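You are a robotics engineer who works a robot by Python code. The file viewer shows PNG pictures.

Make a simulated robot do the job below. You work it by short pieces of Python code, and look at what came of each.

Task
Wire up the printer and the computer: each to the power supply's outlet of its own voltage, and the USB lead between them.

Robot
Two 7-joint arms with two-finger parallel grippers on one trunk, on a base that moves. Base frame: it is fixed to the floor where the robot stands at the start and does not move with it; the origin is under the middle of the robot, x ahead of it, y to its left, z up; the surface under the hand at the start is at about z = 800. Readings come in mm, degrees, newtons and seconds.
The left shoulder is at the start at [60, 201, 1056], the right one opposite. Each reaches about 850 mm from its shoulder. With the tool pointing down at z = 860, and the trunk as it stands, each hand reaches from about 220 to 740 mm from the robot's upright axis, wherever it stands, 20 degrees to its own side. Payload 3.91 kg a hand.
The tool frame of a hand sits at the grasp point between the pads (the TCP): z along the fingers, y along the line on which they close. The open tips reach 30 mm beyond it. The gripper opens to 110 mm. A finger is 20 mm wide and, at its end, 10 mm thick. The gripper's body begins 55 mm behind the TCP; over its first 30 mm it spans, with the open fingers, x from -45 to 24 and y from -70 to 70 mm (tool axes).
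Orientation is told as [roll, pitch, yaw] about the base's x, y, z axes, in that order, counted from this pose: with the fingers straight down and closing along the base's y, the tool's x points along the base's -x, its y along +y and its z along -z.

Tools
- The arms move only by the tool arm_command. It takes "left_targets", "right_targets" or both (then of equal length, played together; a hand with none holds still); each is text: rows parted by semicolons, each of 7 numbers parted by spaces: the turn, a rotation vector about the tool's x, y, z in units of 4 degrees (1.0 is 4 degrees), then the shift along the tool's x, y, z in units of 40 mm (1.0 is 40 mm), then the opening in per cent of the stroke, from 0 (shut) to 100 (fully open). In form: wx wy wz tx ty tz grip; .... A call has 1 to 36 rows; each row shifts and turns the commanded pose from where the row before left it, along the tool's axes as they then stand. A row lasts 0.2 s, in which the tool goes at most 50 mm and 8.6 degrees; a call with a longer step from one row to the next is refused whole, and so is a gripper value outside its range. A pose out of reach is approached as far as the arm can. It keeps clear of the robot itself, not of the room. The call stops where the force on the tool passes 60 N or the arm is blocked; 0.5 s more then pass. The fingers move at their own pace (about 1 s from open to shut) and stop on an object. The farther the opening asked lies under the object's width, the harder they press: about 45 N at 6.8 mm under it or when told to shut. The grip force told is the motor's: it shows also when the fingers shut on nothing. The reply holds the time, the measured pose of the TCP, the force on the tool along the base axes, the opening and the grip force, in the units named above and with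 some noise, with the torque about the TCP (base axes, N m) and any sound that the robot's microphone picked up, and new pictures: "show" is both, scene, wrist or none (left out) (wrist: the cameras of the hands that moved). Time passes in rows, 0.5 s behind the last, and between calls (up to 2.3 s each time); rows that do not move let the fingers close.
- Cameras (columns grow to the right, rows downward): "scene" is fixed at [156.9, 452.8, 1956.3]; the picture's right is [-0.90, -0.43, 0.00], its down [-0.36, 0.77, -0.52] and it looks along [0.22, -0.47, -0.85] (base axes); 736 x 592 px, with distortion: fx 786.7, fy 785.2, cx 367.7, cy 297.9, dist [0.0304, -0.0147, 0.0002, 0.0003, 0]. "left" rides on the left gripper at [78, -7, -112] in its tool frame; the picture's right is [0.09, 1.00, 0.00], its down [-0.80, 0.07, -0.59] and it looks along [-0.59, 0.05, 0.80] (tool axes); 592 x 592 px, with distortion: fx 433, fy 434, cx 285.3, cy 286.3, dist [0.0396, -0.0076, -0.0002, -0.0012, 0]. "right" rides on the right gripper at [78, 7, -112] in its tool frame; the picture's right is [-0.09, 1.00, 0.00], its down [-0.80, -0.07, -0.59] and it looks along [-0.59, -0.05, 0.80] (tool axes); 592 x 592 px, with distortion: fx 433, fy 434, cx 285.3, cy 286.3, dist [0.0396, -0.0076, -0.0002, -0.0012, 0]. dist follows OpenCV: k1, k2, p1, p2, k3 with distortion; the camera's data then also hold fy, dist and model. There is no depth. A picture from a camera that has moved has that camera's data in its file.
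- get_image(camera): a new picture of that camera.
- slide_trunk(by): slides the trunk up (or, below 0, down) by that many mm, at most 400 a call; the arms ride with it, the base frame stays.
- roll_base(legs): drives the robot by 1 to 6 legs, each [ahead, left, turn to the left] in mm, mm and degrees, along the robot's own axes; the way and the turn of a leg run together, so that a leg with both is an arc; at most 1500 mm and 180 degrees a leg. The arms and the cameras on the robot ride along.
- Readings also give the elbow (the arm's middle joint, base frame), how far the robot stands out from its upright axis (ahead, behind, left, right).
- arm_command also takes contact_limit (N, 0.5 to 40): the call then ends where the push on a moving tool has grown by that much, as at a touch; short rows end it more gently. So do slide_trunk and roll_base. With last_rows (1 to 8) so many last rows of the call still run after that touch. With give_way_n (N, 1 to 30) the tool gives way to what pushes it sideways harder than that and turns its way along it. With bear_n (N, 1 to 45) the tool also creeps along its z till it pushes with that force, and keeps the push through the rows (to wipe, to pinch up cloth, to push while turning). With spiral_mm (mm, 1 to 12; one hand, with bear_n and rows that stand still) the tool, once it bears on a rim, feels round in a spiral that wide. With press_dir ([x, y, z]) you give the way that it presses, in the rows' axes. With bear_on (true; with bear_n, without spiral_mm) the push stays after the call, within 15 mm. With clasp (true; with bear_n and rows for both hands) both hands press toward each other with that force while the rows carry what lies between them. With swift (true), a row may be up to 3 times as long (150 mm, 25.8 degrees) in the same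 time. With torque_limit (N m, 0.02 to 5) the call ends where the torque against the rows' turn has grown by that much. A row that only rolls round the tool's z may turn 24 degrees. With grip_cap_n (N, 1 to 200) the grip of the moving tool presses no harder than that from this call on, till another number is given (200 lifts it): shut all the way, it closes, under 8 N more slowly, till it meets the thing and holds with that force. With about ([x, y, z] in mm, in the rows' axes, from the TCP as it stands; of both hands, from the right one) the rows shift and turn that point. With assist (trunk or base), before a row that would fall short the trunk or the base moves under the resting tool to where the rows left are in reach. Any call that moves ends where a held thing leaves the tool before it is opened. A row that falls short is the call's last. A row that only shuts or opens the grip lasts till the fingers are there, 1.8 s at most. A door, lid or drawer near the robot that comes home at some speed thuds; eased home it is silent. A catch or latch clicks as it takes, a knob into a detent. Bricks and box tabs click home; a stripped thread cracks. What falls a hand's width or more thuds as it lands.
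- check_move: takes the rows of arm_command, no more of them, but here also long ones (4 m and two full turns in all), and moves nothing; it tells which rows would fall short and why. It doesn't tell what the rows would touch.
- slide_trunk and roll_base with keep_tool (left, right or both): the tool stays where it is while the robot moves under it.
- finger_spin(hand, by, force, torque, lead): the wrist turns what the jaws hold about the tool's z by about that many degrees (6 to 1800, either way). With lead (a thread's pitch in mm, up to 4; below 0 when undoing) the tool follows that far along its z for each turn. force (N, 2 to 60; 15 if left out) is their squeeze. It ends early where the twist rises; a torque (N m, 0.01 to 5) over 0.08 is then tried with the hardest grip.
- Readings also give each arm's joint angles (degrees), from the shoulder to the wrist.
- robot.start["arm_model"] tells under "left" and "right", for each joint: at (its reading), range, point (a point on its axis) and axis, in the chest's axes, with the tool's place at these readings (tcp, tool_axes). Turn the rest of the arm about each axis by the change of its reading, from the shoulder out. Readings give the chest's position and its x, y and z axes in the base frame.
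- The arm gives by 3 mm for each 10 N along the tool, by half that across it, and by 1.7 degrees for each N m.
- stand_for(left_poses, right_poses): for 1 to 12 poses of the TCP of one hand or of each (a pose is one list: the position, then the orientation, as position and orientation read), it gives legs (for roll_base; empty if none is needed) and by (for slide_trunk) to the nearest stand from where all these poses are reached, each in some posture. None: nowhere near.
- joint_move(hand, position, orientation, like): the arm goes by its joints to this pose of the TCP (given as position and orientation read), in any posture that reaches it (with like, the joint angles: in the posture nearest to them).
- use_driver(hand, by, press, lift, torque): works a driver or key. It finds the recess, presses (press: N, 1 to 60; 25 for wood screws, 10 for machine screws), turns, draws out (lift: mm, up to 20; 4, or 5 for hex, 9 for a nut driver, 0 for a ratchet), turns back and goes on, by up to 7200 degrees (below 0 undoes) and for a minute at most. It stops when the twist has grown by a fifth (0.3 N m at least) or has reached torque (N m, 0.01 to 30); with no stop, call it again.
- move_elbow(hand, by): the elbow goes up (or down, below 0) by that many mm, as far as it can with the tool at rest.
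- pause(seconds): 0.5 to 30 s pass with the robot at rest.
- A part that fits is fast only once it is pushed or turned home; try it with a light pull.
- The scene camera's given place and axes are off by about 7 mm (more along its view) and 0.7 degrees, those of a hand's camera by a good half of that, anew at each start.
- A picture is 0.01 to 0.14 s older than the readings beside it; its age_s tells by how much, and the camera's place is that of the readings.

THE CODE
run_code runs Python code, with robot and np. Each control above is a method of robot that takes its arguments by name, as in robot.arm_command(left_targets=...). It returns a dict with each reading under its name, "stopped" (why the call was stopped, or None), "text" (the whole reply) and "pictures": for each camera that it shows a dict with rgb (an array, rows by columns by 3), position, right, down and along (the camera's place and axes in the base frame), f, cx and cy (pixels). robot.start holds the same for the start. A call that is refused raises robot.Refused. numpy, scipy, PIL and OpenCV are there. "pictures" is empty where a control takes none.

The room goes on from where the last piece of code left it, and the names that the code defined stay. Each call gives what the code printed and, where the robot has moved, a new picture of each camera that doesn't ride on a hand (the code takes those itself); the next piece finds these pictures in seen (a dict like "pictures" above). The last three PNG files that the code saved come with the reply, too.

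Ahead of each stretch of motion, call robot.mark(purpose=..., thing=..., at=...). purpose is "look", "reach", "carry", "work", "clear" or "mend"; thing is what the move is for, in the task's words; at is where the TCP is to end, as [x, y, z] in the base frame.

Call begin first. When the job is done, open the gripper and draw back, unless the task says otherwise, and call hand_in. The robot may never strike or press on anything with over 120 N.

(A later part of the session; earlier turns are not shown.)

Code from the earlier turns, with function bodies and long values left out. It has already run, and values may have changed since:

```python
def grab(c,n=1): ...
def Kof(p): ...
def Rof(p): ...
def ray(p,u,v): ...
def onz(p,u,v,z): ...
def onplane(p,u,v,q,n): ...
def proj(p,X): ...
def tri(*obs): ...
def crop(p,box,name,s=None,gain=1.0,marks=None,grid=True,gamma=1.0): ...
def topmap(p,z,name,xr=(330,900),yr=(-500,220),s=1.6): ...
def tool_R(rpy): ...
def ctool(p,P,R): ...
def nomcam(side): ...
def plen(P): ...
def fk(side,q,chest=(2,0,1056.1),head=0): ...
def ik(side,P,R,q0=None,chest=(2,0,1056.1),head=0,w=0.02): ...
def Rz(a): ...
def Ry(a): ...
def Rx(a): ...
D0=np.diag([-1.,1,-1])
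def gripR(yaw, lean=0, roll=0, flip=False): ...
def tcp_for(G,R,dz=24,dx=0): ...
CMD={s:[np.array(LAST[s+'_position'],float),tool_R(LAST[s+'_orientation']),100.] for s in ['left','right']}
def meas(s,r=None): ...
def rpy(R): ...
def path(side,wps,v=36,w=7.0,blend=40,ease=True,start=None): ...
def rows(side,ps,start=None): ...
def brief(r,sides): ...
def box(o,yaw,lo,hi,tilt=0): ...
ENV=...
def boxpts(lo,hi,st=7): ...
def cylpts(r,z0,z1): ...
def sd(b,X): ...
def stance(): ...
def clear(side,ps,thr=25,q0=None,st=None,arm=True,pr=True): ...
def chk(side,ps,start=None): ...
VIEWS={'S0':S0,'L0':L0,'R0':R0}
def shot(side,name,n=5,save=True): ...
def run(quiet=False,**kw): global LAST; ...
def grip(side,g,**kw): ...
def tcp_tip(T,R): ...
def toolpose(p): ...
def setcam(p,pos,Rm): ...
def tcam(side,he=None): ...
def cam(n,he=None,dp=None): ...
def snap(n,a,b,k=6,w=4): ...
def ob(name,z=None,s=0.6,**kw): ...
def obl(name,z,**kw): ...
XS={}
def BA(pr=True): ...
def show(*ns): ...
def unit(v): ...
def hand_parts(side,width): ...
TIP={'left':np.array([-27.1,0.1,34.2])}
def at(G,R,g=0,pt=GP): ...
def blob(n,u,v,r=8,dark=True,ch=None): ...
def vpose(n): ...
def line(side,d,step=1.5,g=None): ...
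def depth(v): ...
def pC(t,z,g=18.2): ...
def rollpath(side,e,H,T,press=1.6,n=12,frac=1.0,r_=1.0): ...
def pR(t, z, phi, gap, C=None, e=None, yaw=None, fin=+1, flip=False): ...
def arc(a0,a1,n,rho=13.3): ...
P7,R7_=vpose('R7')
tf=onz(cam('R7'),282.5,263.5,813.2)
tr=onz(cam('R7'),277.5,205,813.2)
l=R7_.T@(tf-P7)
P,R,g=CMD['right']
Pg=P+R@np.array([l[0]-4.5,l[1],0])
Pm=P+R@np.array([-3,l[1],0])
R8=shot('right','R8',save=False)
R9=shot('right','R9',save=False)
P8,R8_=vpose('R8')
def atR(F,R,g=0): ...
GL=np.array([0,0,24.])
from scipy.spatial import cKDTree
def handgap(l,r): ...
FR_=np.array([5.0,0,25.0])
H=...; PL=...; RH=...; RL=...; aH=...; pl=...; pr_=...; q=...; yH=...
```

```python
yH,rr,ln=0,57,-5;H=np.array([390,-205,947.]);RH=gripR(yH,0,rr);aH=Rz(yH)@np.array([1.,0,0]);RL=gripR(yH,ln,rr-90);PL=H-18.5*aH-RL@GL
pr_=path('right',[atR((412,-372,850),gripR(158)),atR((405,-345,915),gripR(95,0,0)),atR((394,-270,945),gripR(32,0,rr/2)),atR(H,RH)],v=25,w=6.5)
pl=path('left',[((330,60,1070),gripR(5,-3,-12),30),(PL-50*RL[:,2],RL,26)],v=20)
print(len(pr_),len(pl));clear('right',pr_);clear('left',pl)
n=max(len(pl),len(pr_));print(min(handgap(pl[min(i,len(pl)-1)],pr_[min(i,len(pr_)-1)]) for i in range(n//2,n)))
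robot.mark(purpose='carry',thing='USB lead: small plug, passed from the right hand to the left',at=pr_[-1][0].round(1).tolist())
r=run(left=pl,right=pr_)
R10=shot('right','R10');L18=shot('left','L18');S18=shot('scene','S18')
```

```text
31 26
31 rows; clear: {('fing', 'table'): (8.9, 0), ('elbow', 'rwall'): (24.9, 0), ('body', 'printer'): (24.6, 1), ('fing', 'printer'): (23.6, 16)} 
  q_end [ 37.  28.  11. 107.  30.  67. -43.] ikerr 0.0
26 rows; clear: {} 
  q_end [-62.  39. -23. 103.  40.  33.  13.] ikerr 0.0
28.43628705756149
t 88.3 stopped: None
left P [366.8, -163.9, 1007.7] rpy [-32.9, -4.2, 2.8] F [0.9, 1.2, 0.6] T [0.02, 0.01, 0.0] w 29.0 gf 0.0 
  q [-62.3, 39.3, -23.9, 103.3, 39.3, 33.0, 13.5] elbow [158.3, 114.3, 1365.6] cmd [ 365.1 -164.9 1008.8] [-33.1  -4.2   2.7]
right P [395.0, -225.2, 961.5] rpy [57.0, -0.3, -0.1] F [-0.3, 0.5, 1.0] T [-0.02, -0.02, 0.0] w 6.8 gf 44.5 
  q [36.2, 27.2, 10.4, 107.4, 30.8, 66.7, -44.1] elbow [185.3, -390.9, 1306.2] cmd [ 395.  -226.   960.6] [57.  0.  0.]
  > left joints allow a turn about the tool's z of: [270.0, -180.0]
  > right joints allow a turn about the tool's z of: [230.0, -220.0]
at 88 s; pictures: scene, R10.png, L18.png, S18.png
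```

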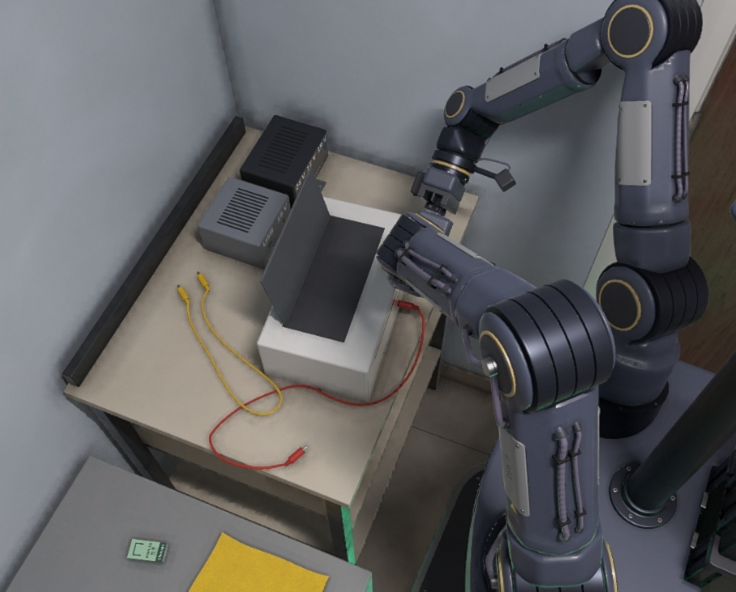

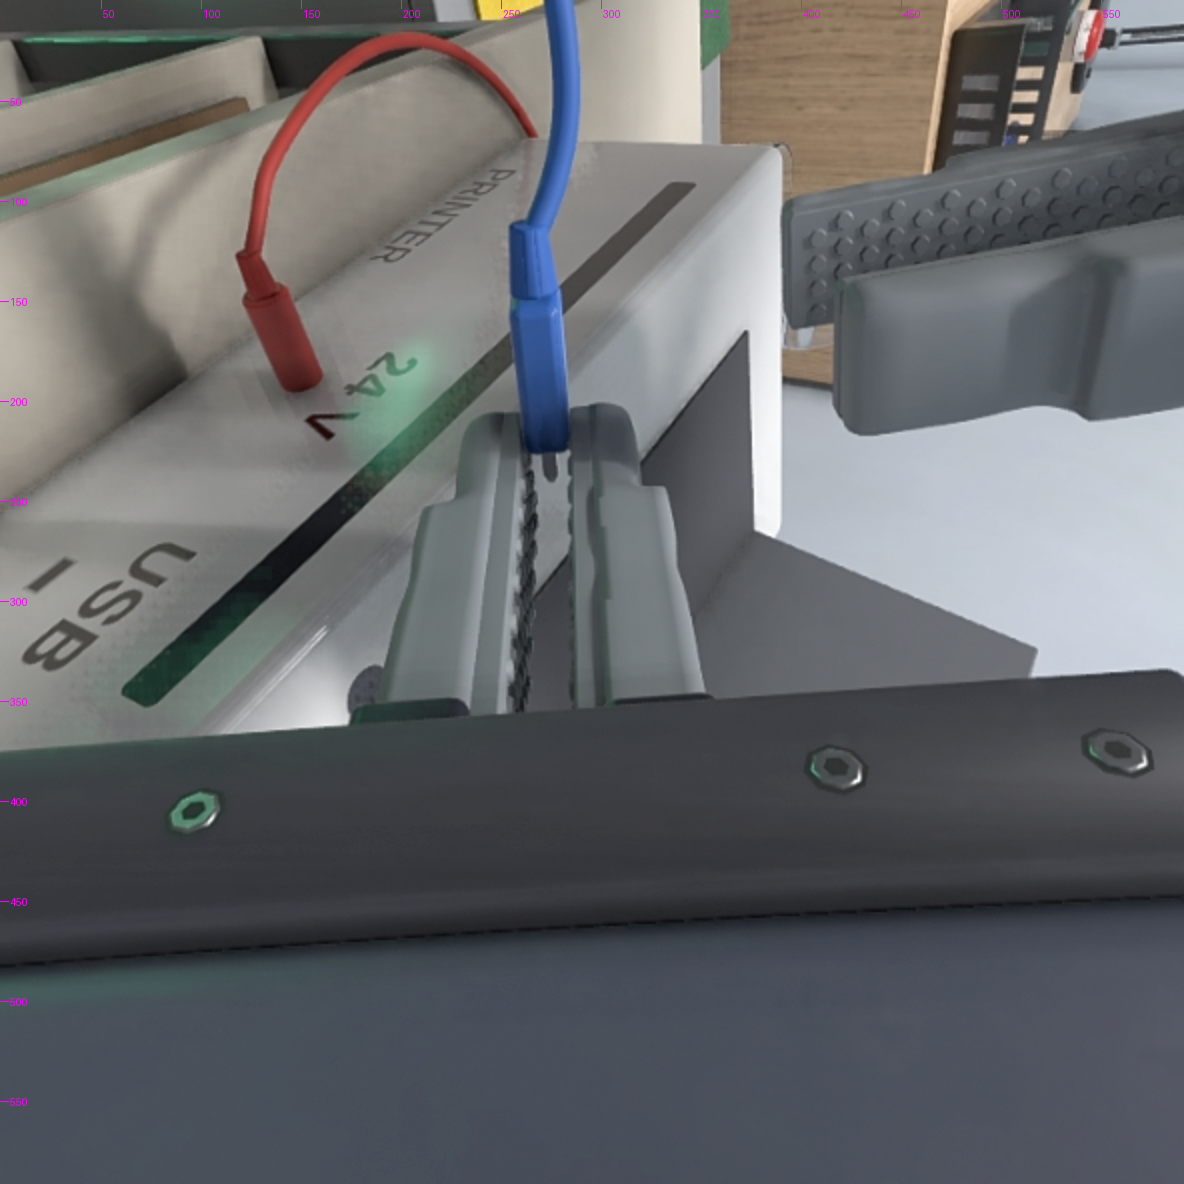

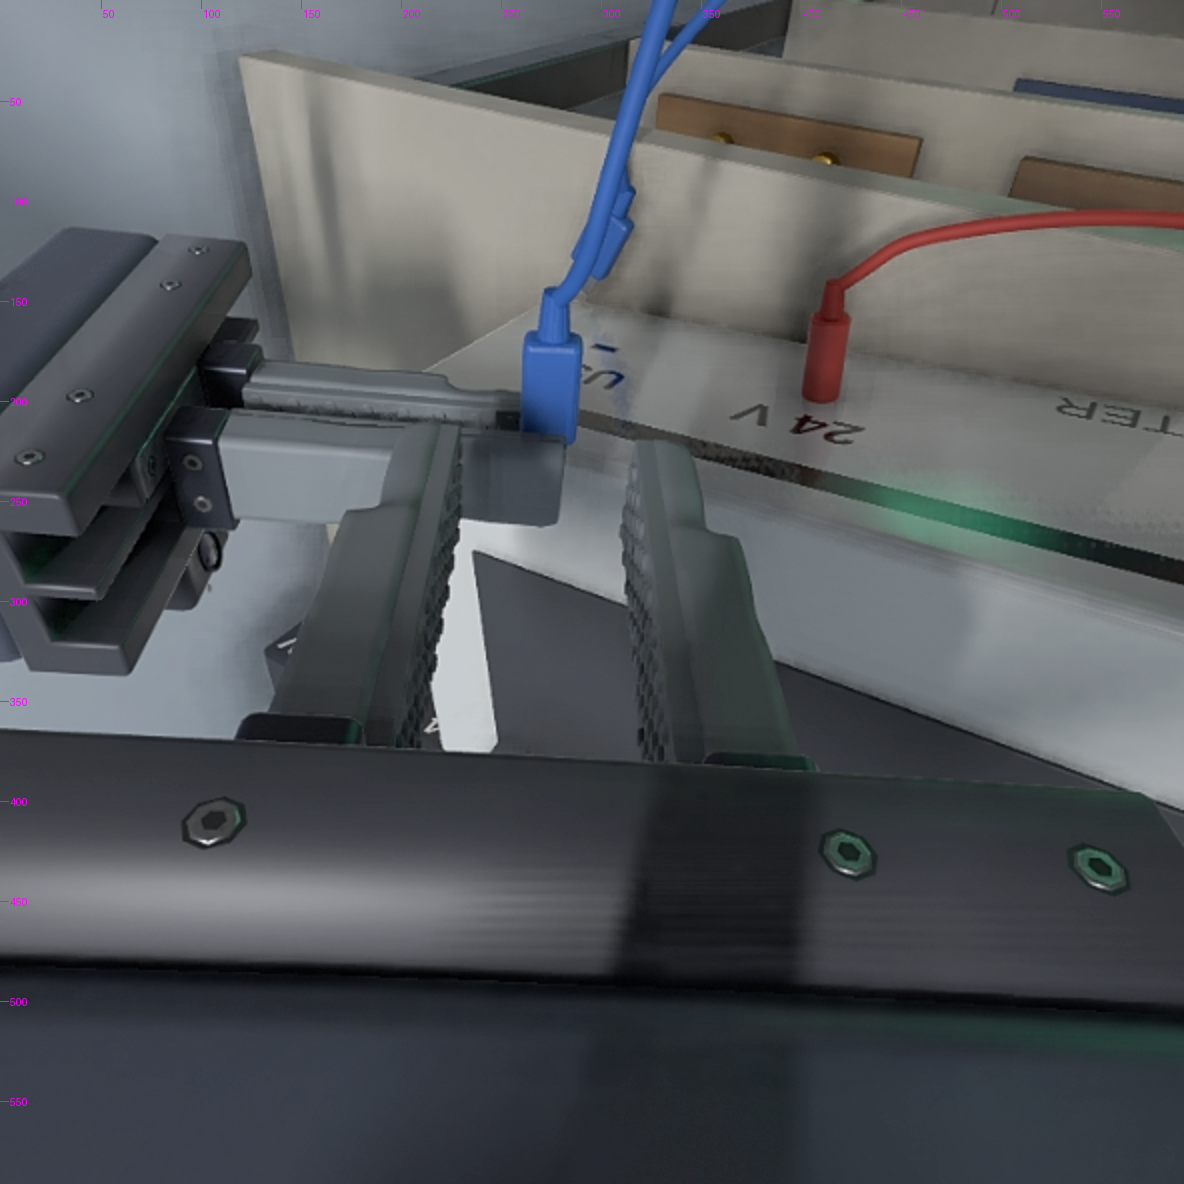

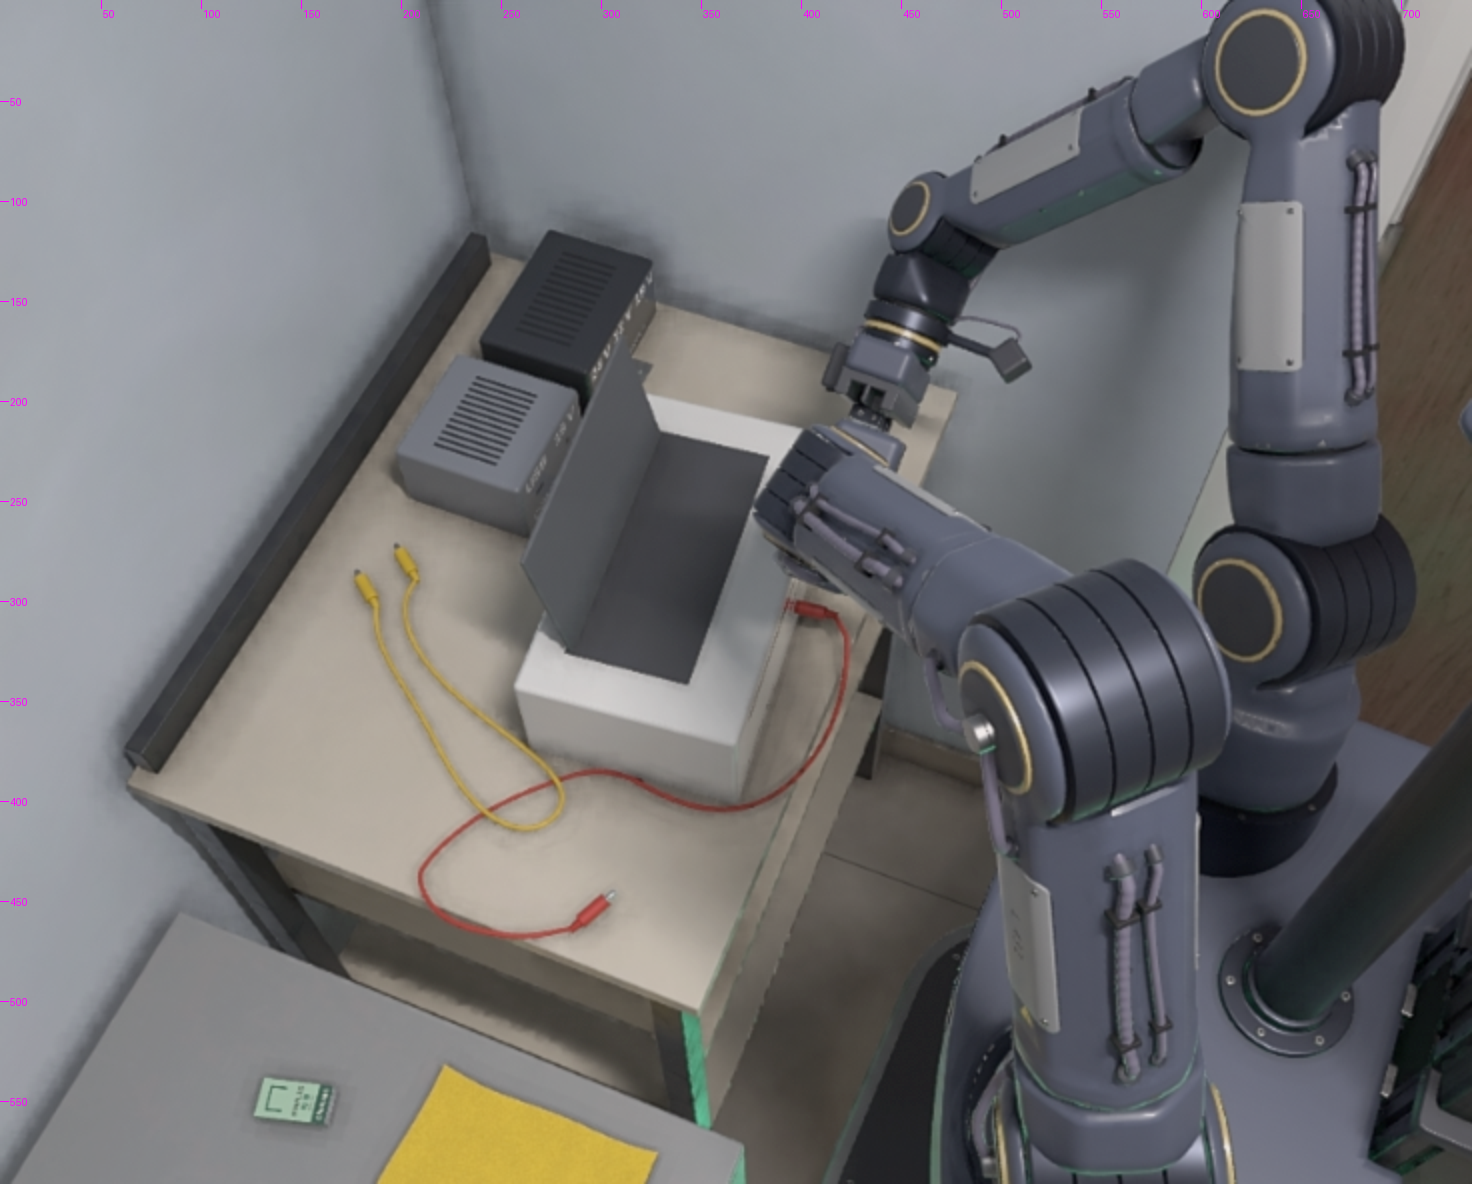

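```python
crop(L18,(245,70,345,235),'a.png',gamma=.8)
crop(R10,(230,90,320,250),'b.png',gamma=.8)
PR,RR=vpose('R10');F=PR+RR@FR_;print('front centre',F, 'rear',PR+RR@(FR_+[24.5,1,0]))
print(proj(cam('L18'),[PR+RR@(FR_+[24.5,1,0]),PR+RR@(FR_+[35,1,0])]),proj(cam('R10'),[PR+RR@(FR_+[35,1,0])]))
print(tri((cam('L18'),277.5,146),(cam('R10'),263.5,112)))
print('A',onz(cam('L18'),313,95,806),onz(cam('L18'),297,135,806))
```

```text
front centre [ 389.7 -204.4  947.2] rear [ 365.2 -203.9  947.9]
[[274.6 171.7]
 [276.4 148.4]] [[265.1 111.7]]
(array([ 354.4, -204. ,  947.2]), [0.4, 0.4])
A [ 381.6 -265.5  806. ] [ 413.8 -275.2  806. ]
at 88 s; pictures: a.png, b.png
```

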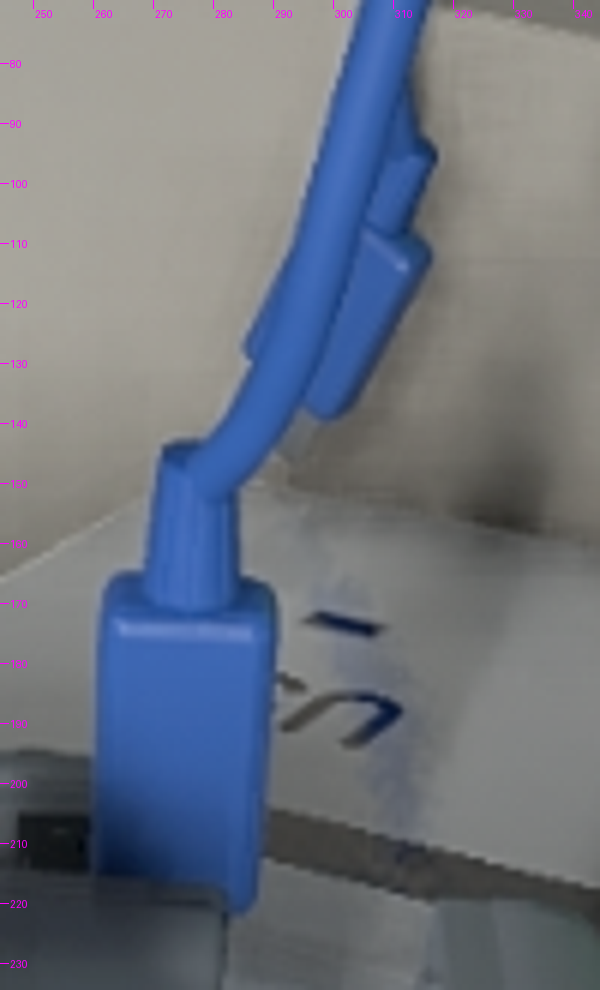

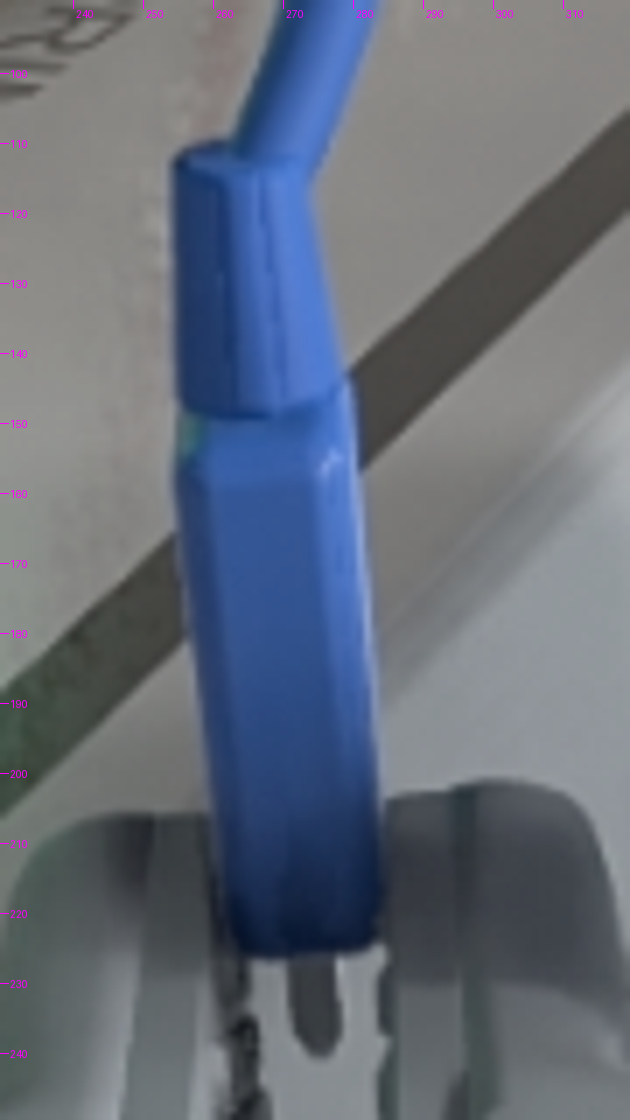

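```python
Cre=tri((cam('L18'),277.5,146),(cam('R10'),263.5,112))[0]
Cre_L=onplane(cam('L18'),277.5,146,Cre,RL[:,2]);print(Cre,Cre_L)
aP=unit(-RR@np.array([24.5,1,0]));Fc=Cre_L+35.2*aP;print('F',Fc,aP.round(3).tolist())
P18,R18=vpose('L18');offL=P18-VIEWS['L18']['cmd'][0];print('offL',offL)
PL=Fc-18.7*aP-RL@GL-offL
robot.mark(purpose='reach',thing='USB lead: small plug, by its narrow sides',at=PL.round(1).tolist())
pl=path('left',[(PL-20*RL[:,2],RL,22),(PL,RL,22)],v=8,blend=8)
print(handgap(pl[-1],(*CMD['right'][:2],7)))
r=run(left=pl,contact_limit=4)
R11=shot('right','R11',save=False);L19=shot('left','L19',save=False)
crop(L19,(200,140,350,320),'a.png',gamma=.8);crop(R11,(200,80,360,260),'b.png',gamma=.8)
```

```text
[ 354.4 -204.   947.2] [ 353.9 -203.9  947.1]
F [ 389.1 -204.7  946. ] [0.999, -0.023, -0.029]
offL [ 0.9  0.3 -0.7]
4.513079672791985
t 91.0 stopped: None
left P [367.8, -191.7, 966.2] rpy [-32.9, -4.1, 2.8] F [-0.9, 0.1, 1.0] T [0.0, 0.02, 0.0] w 24.1 gf 0.0 
  q [-59.0, 46.2, -18.6, 101.4, 43.2, 27.2, 10.3] elbow [187.2, 83.9, 1344.7] cmd [ 367.4 -191.5  967.3] [-33.1  -4.2   2.7]
  > left joints allow a turn about the tool's z of: [270.0, -180.0]
at 91 s; pictures: scene, a.png, b.png
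```

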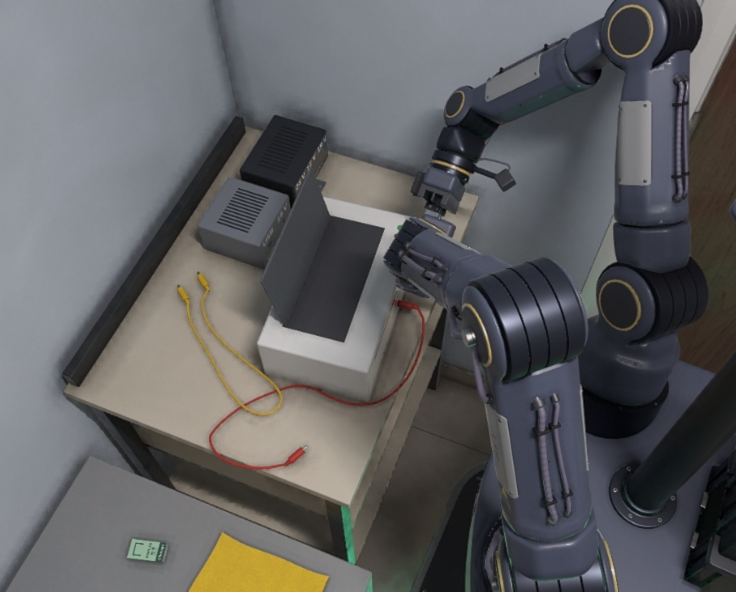

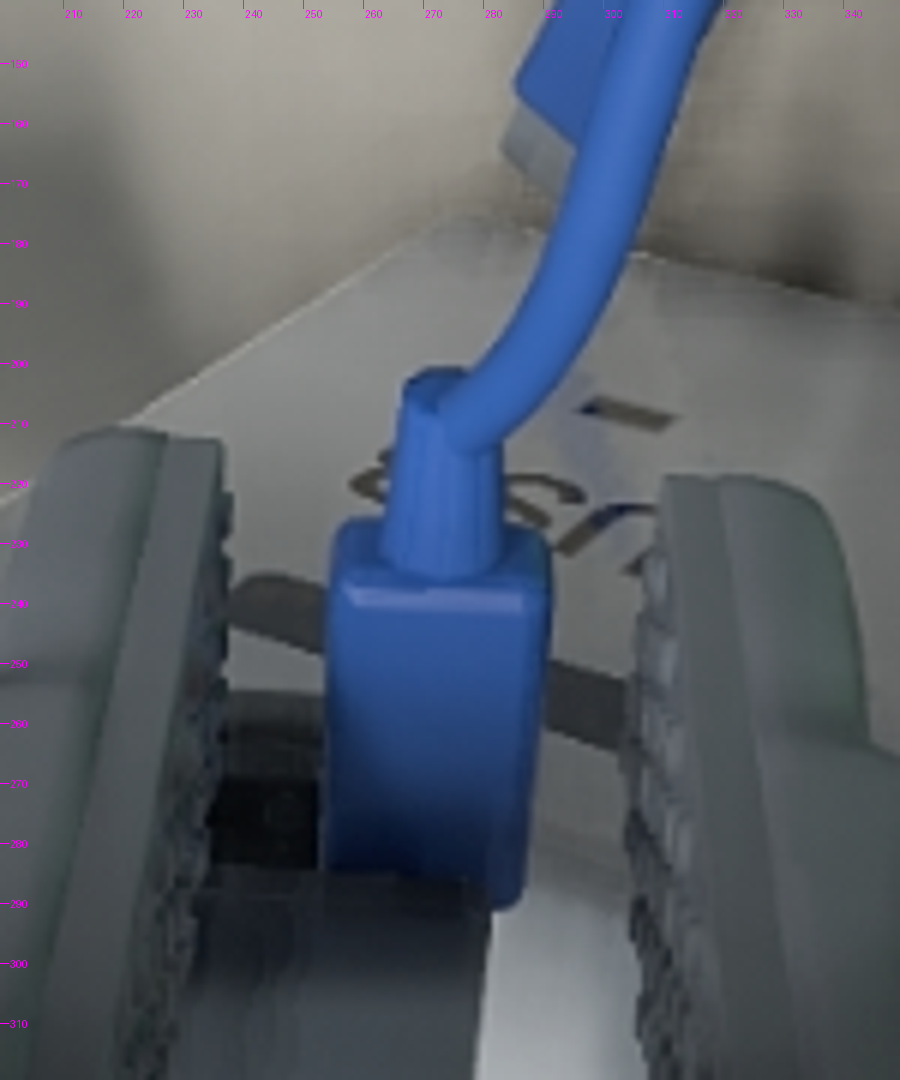

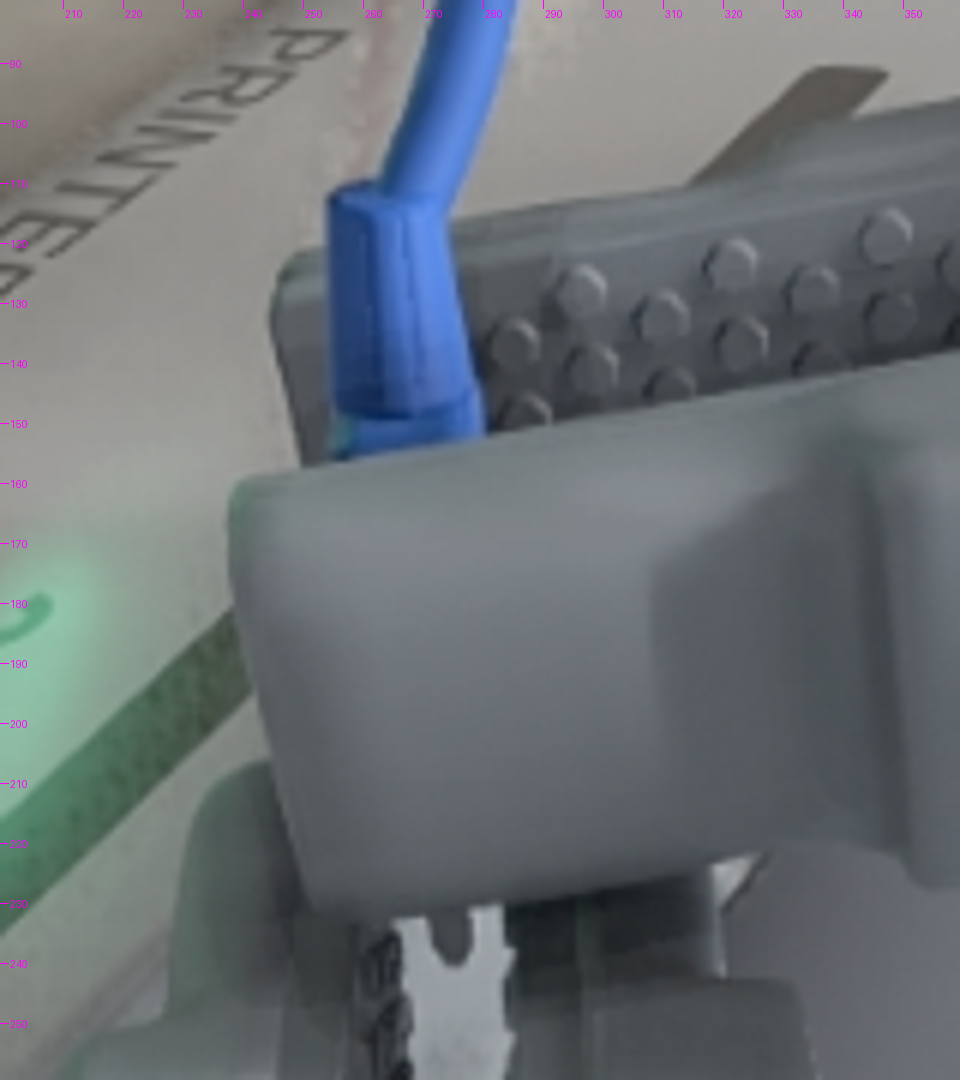

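```python
r=grip('left',0)
assert r['left_gripper_width']>9
robot.mark(purpose='clear',thing='USB lead: small plug, now in the left hand',at=(CMD['right'][0]-50*RH[:,2]).round(1).tolist())
r=grip('right',22,quiet=True)
P,R,g=CMD['right'];r=run(right=path('right',[(P-50*R[:,2]+[6,0,0],R,28)],v=15,blend=15))
R12=shot('right','R12');L20=shot('left','L20',save=False)
crop(L20,(220,100,350,320),'a.png',gamma=.8);crop(R12,(220,70,330,220),'b.png',gamma=.8)
```

```text
t 91.9 stopped: None
left P [367.7, -191.2, 966.3] rpy [-32.7, -4.5, 2.8] F [0.8, 1.2, 0.6] T [-0.02, -0.02, 0.05] w 11.4 gf 45.3 
  q [-59.5, 46.2, -19.0, 101.6, 43.0, 26.9, 10.6] elbow [180.9, 82.5, 1350.7] cmd [ 367.4 -191.5  967.3] [-33.1  -4.2   2.7]
  > left joints allow a turn about the tool's z of: [270.0, -180.0]
t 95.5 stopped: None
right P [400.1, -264.6, 989.1] rpy [57.2, -0.1, -0.1] F [-0.9, -0.2, -0.5] T [-0.01, 0.03, -0.02] w 30.8 gf 0.1 
  q [38.4, 25.3, 9.1, 101.0, 28.9, 75.8, -42.2] elbow [171.0, -389.9, 1314.0] cmd [ 401.  -267.9  987.8] [57.  0.  0.]
  > right joints allow a turn about the tool's z of: [230.0, -210.0]
at 96 s; pictures: scene, R12.png, a.png, b.png
```

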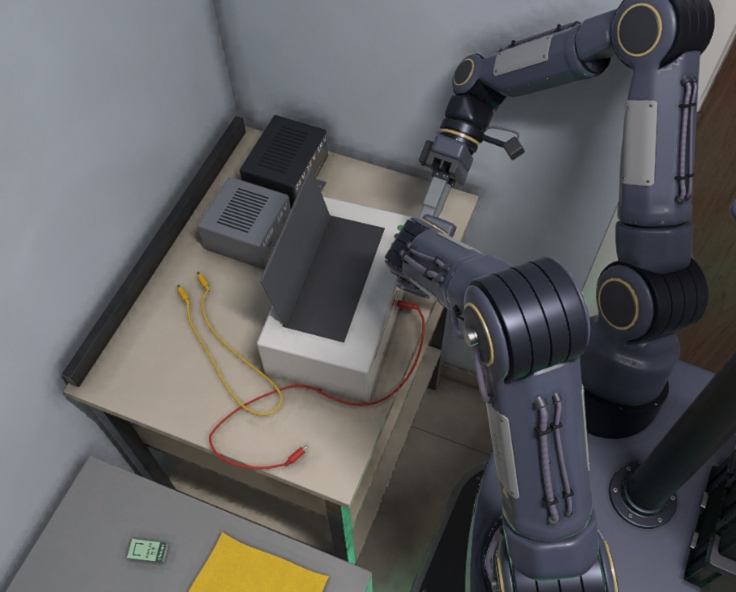

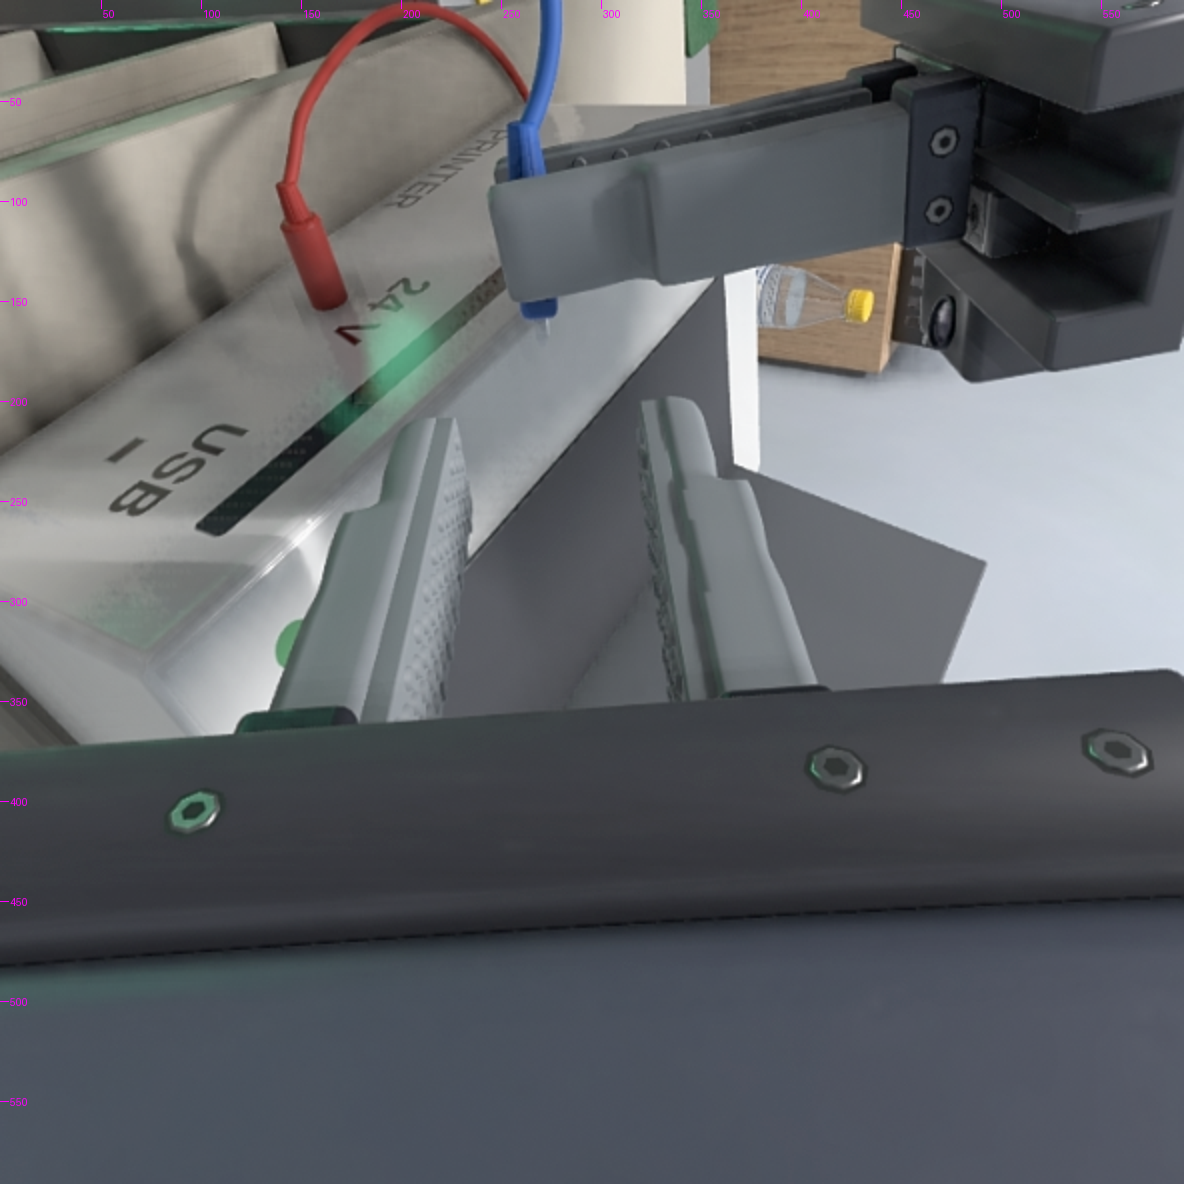

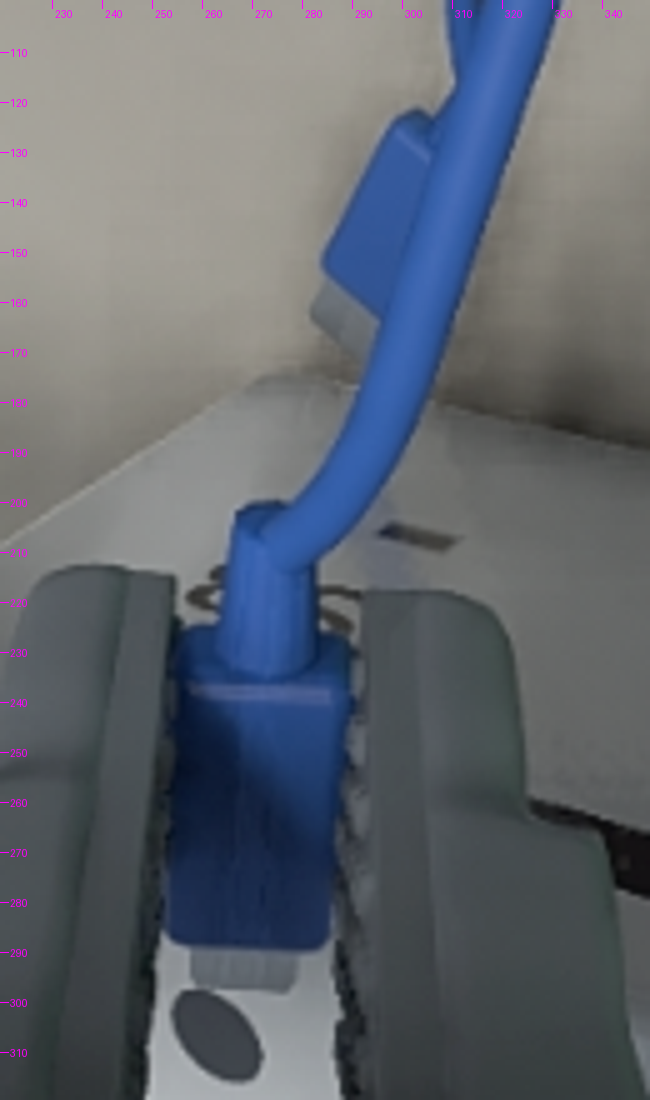

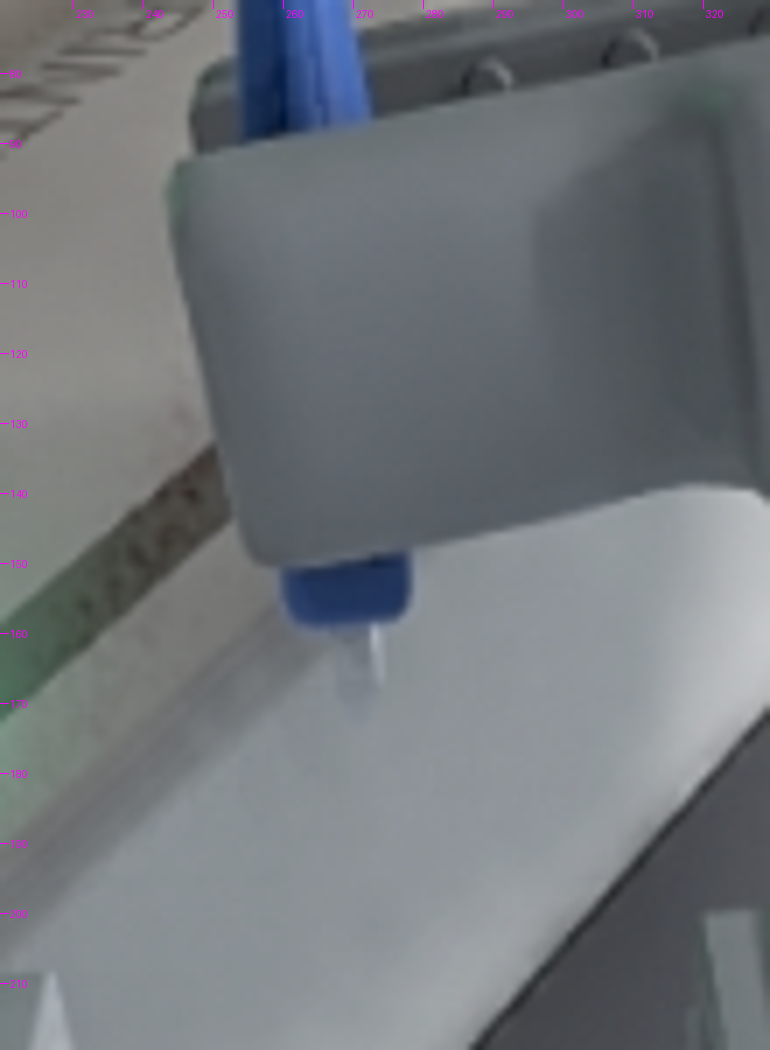

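```python
ob('pUSB',R10=blob('R10',26,286,14)if 0 else (25.5,286.5,.8),R12=(62.5,224.5,.8),L18=(302,173.3,.6),L20=(303.3,206.6,.6))
ob('supTL',R10=(517.5,324.3),R12=(492.7,280.7),S2=(261.5,281,1.0))
ob('supBL',R10=(376,265.5),R12=(366.5,231.5),S2=(283,326,1.0),L4=(28,18,1.5))
ob('trayFL',R10=(373,164.5))
ob('C2re',L20=(273.5,204),R12=(260,62.5),s=.8)
BA();show('pUSB','p24','supTL','supBL','C2re')
P20,R20=vpose('L20');re_=R20.T@(XS['C2re']-P20);print('rear in left tool',re_)
tp=onplane(cam('R12'),271,171.5,P20+R20@np.array([0,-3.5,0]),R20[:,1]);print('tip',R20.T@(tp-P20),'L ray',onplane(tcam('left'),268.3,297,R20.T@(tp-P20),(0,0,1)))
fp=onplane(cam('R12'),269.3,159,P20+R20@np.array([0,-6.3,0]),R20[:,1]);print('front',R20.T@(fp-P20))
c=cam('L20');print('A',[onz(c,u,v,808) for u,v in [(301.5,122),(284,152),(296,163)]],[onz(c,u,v,806) for u,v in [(281.5,162),(293,171)]])
c=cam('L18');print('A',[onz(c,u,v,808) for u,v in [(285,127),(297,138),(313.5,113),(314,94)]])
```

```text
left [2.7, 5.04, 3.53, 0.05, -0.44, 0.18] +- [0.35, 0.42, 0.63, 0.11, 0.11, 0.1]
right [-2.44, 1.99, 2.18, -0.44, -0.29, 0.15] +- [0.42, 0.49, 0.59, 0.14, 0.12, 0.09]
scene [2.56, 6.68, -1.2, 0.05, -0.53, -0.08] +- [3.78, 3.43, 2.74, 0.15, 0.16, 0.11]
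tip dz,dx [-3.3  0.6] cost 61.4 n 248
big res {('prn_bBL', 'L0'): [0.4, 1.4], ('prn_bBL', 'L1'): [0.6, -3.6], ('prn_bBL', 'L6'): [1.8, -0.1], ('prn_bFR', 'R1'): [-2.4, 0.7], ('prn_bFR', 'L12'): [1.4, -2.0], ('supBL', 'L4'): [2.1, -4.6]}
pUSB [ 424.3 -249.1  840.4] +- [0.4 0.3 0.6]
p24 [ 411.7 -170.   840.4] +- [0.5 0.4 0.6]
supTL [ 558.2  -17.6 1026.4] +- [1.1 1.3 0.8]
supBL [536.6 -18.5 911.6] +- [0.7 0.8 0.8]
C2re [ 354.8 -204.8  946.6] +- [0.5 0.5 0.6]
rear in left tool [15.8 -0.3 23. ]
tip [-25.6  -3.5  27.2] L ray [-26.8   0.4  27.2]
front [-19.1  -6.3  26.5]
A [array([ 387.2, -274.8,  808. ]), array([ 411.1, -286.1,  808. ]), array([ 415.7, -275.7,  808. ])] [array([ 420.1, -288.7,  806. ]), array([ 423.5, -278.6,  806. ])]
A [array([ 410.8, -286.2,  808. ]), array([ 415.9, -274.5,  808. ]), array([ 393.6, -262.8,  808. ]), array([ 380.8, -264.3,  808. ])]
at 96 s; pictures: none, as the robot has not moved
```

```python
ENV['support']=box((567.6+2.5,-237.2,911.6),8.8,(0,-3,0),(6,225,118),tilt=10.7)
ENV['printer']=box((431.8,-297.8,800),8.8,(0,0,0),(173,297,111))
TIP['left']=np.array([-26.5,0.2,27.2]);LEANC=-6.2
RA=gripR(-22,-20,0,True);GA=np.array([400.5,-274,804.2])
Rm=Rz(75)@Rx(22)@D0
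pr_=path('right',[((400,-318,990),Rm,28),(tcp_tip(GA,RA)-55*RA[:,2],RA,28)],v=25,w=6.5)
P,R,g=CMD['left'];pl=path('left',[(P+[0,80,8],gripR(3,LEANC,-28),0)],v=12,blend=20)
res,q=clear('right',pr_);chk('right',pr_);print(fk('right',q,*stance())[2][[3,5]].ravel())
clear('left',pl)
full=pr_+path('right',[(tcp_tip(GA,RA),RA,24)],v=10,start=pr_[-1]);res,q=clear('right',full)
print([round(handgap(pl[min(i,len(pl)-1)],p)) for i,p in enumerate(full)])
def armseg(side,q):
    _,_,pt,ax=fk(side,q,*stance());T=np.linspace(0,1,20)[:,None]
    return np.vstack([pt[5]+(pt[3]-pt[5])*T,pt[3]+(pt[1]-pt[3])*T,pt[5]+(pt[6]-pt[5])*T*1.5])
qL=clear('left',pl,pr=False)[1];print('arm axis gap',cKDTree(armseg('left',qL)).query(armseg('right',q))[0].min())
```

```text
29 rows; clear: {('wj', 'rwall'): (3.1, 1), ('fore', 'rwall'): (6.5, 0), ('fing', 'printer'): (13.4, 22)} 
  q_end [ 20.  22.  16. 135. -90.  30. -84.] ikerr 0.0
check: right hand would fall short: row 26, 27, 28 (row 26: the arm would meet the other arm; short by 7.0 mm and 6.0 degrees; the last pose is in reach with the trunk moved by -50.0 mm; with assist the robot looks for a place from which the rows are in reach)
[ 177.9 -349.9 1336.6  308.6 -236.8 1076.7]
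9 rows; clear: {} 
  q_end [-61.  38. -27. 111.  38.  28.  12.] ikerr 0.0
39 rows; clear: {('wj', 'rwall'): (3.1, 1), ('fore', 'rwall'): (6.5, 0), ('fing', 'printer'): (7.3, 38), ('body', 'printer'): (5.2, 38), ('fing', 'table'): (0.8, 38)} 
  q_end [  23.   34.   14.  131. -108.   31.  -70.] ikerr 0.0
[34, 43, 57, 70, 84, 98, 113, 126, 134, 140, 146, 147, 145, 142, 137, 133, 127, 121, 111, 101, 93, 88, 84, 80, 74, 68, 63, 61, 61, 61, 61, 61, 61, 61, 61, 63, 65, 66, 67]
arm axis gap 184.50836964610042
at 96 s; pictures: scene
```

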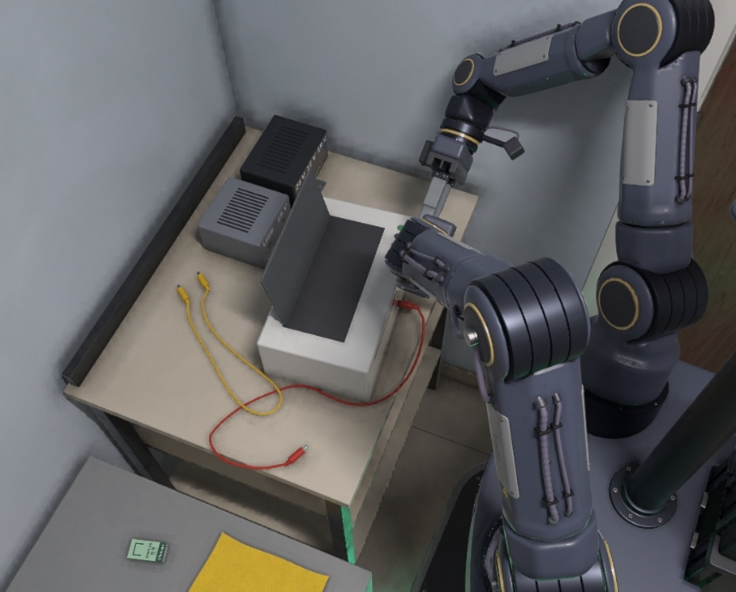

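```python
pr_=path('right',[((400,-285,995),Rz(25)@Rx(32)@D0,28),((398,-315,985),Rz(85)@Rx(5)@D0,28),(tcp_tip(GA,RA)-55*RA[:,2],RA,28)],v=25,w=6.5)
res,q=clear('right',pr_)
def chk2(pl,pr_):
    n=max(len(pl),len(pr_));pl=pl+[pl[-1]]*(n-len(pl));pr_=pr_+[pr_[-1]]*(n-len(pr_))
    print('check:',robot.check_move(left_targets=rows('left',pl),right_targets=rows('right',pr_))['text'][:500],'| hand gap',round(min(handgap(a,b) for a,b in zip(pl,pr_))))
chk2(pl,pr_)
```

```text
29 rows; clear: {('wj', 'rwall'): (5.0, 0), ('fore', 'rwall'): (8.2, 0), ('fing', 'printer'): (14.6, 21)} 
  q_end [ 18.  22.  13. 135. -89.  29. -84.] ikerr 0.0
check: every row is in reach | hand gap 33
at 96 s; pictures: scene
```

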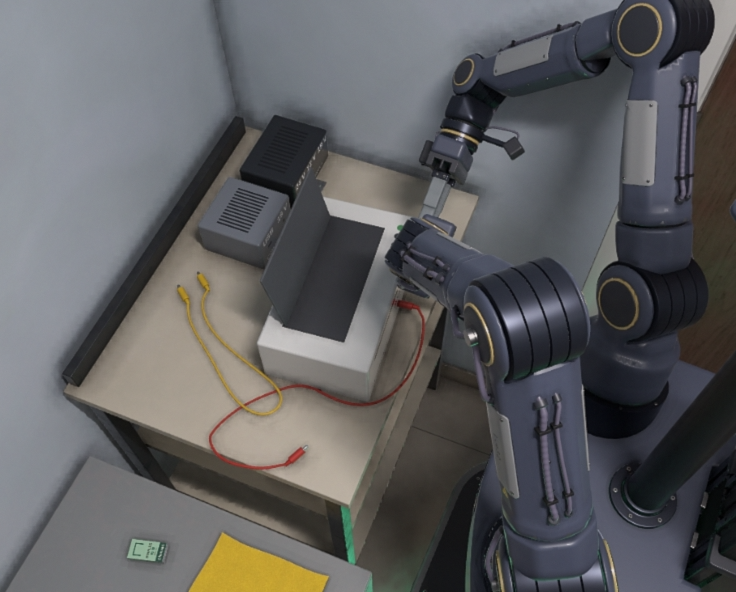

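```python
robot.mark(purpose='reach',thing='USB lead: large plug, by its narrow sides',at=tcp_tip(GA,RA).round(1).tolist())
pr_=path('right',[((400,-285,995),Rz(25)@Rx(32)@D0,28),((392,-312,975),Rz(95)@Rx(0)@D0,34)],v=25,w=6.5)
r=run(left=pl,right=pr_)
R13=shot('right','R13');L21=shot('left','L21');S21=shot('scene','S21')
```

```text
t 100.2 stopped: None
left P [369.2, -111.5, 975.4] rpy [-28.0, -5.5, 6.0] F [0.4, -0.8, 0.2] T [0.04, -0.04, 0.0] w 11.4 gf 45.0 
  q [-61.0, 37.7, -26.4, 111.0, 36.6, 28.0, 12.7] elbow [160.0, 121.2, 1370.3] cmd [ 367.4 -111.5  975.3] [-28.1  -5.5   5.9]
right P [391.1, -310.7, 975.1] rpy [0.1, -0.1, 94.9] F [-0.6, -0.5, -0.4] T [0.01, 0.01, 0.02] w 37.9 gf 0.1 
  q [23.8, 13.4, 15.9, 111.0, -28.5, 56.5, -87.2] elbow [133.3, -343.5, 1352.5] cmd [ 392. -312.  975.] [ 0.  0. 95.]
  > left joints allow a turn about the tool's z of: [270.0, -180.0]
  > right joints allow a turn about the tool's z of: [270.0, -90.0]
at 100 s; pictures: scene, R13.png, L21.png, S21.png
```

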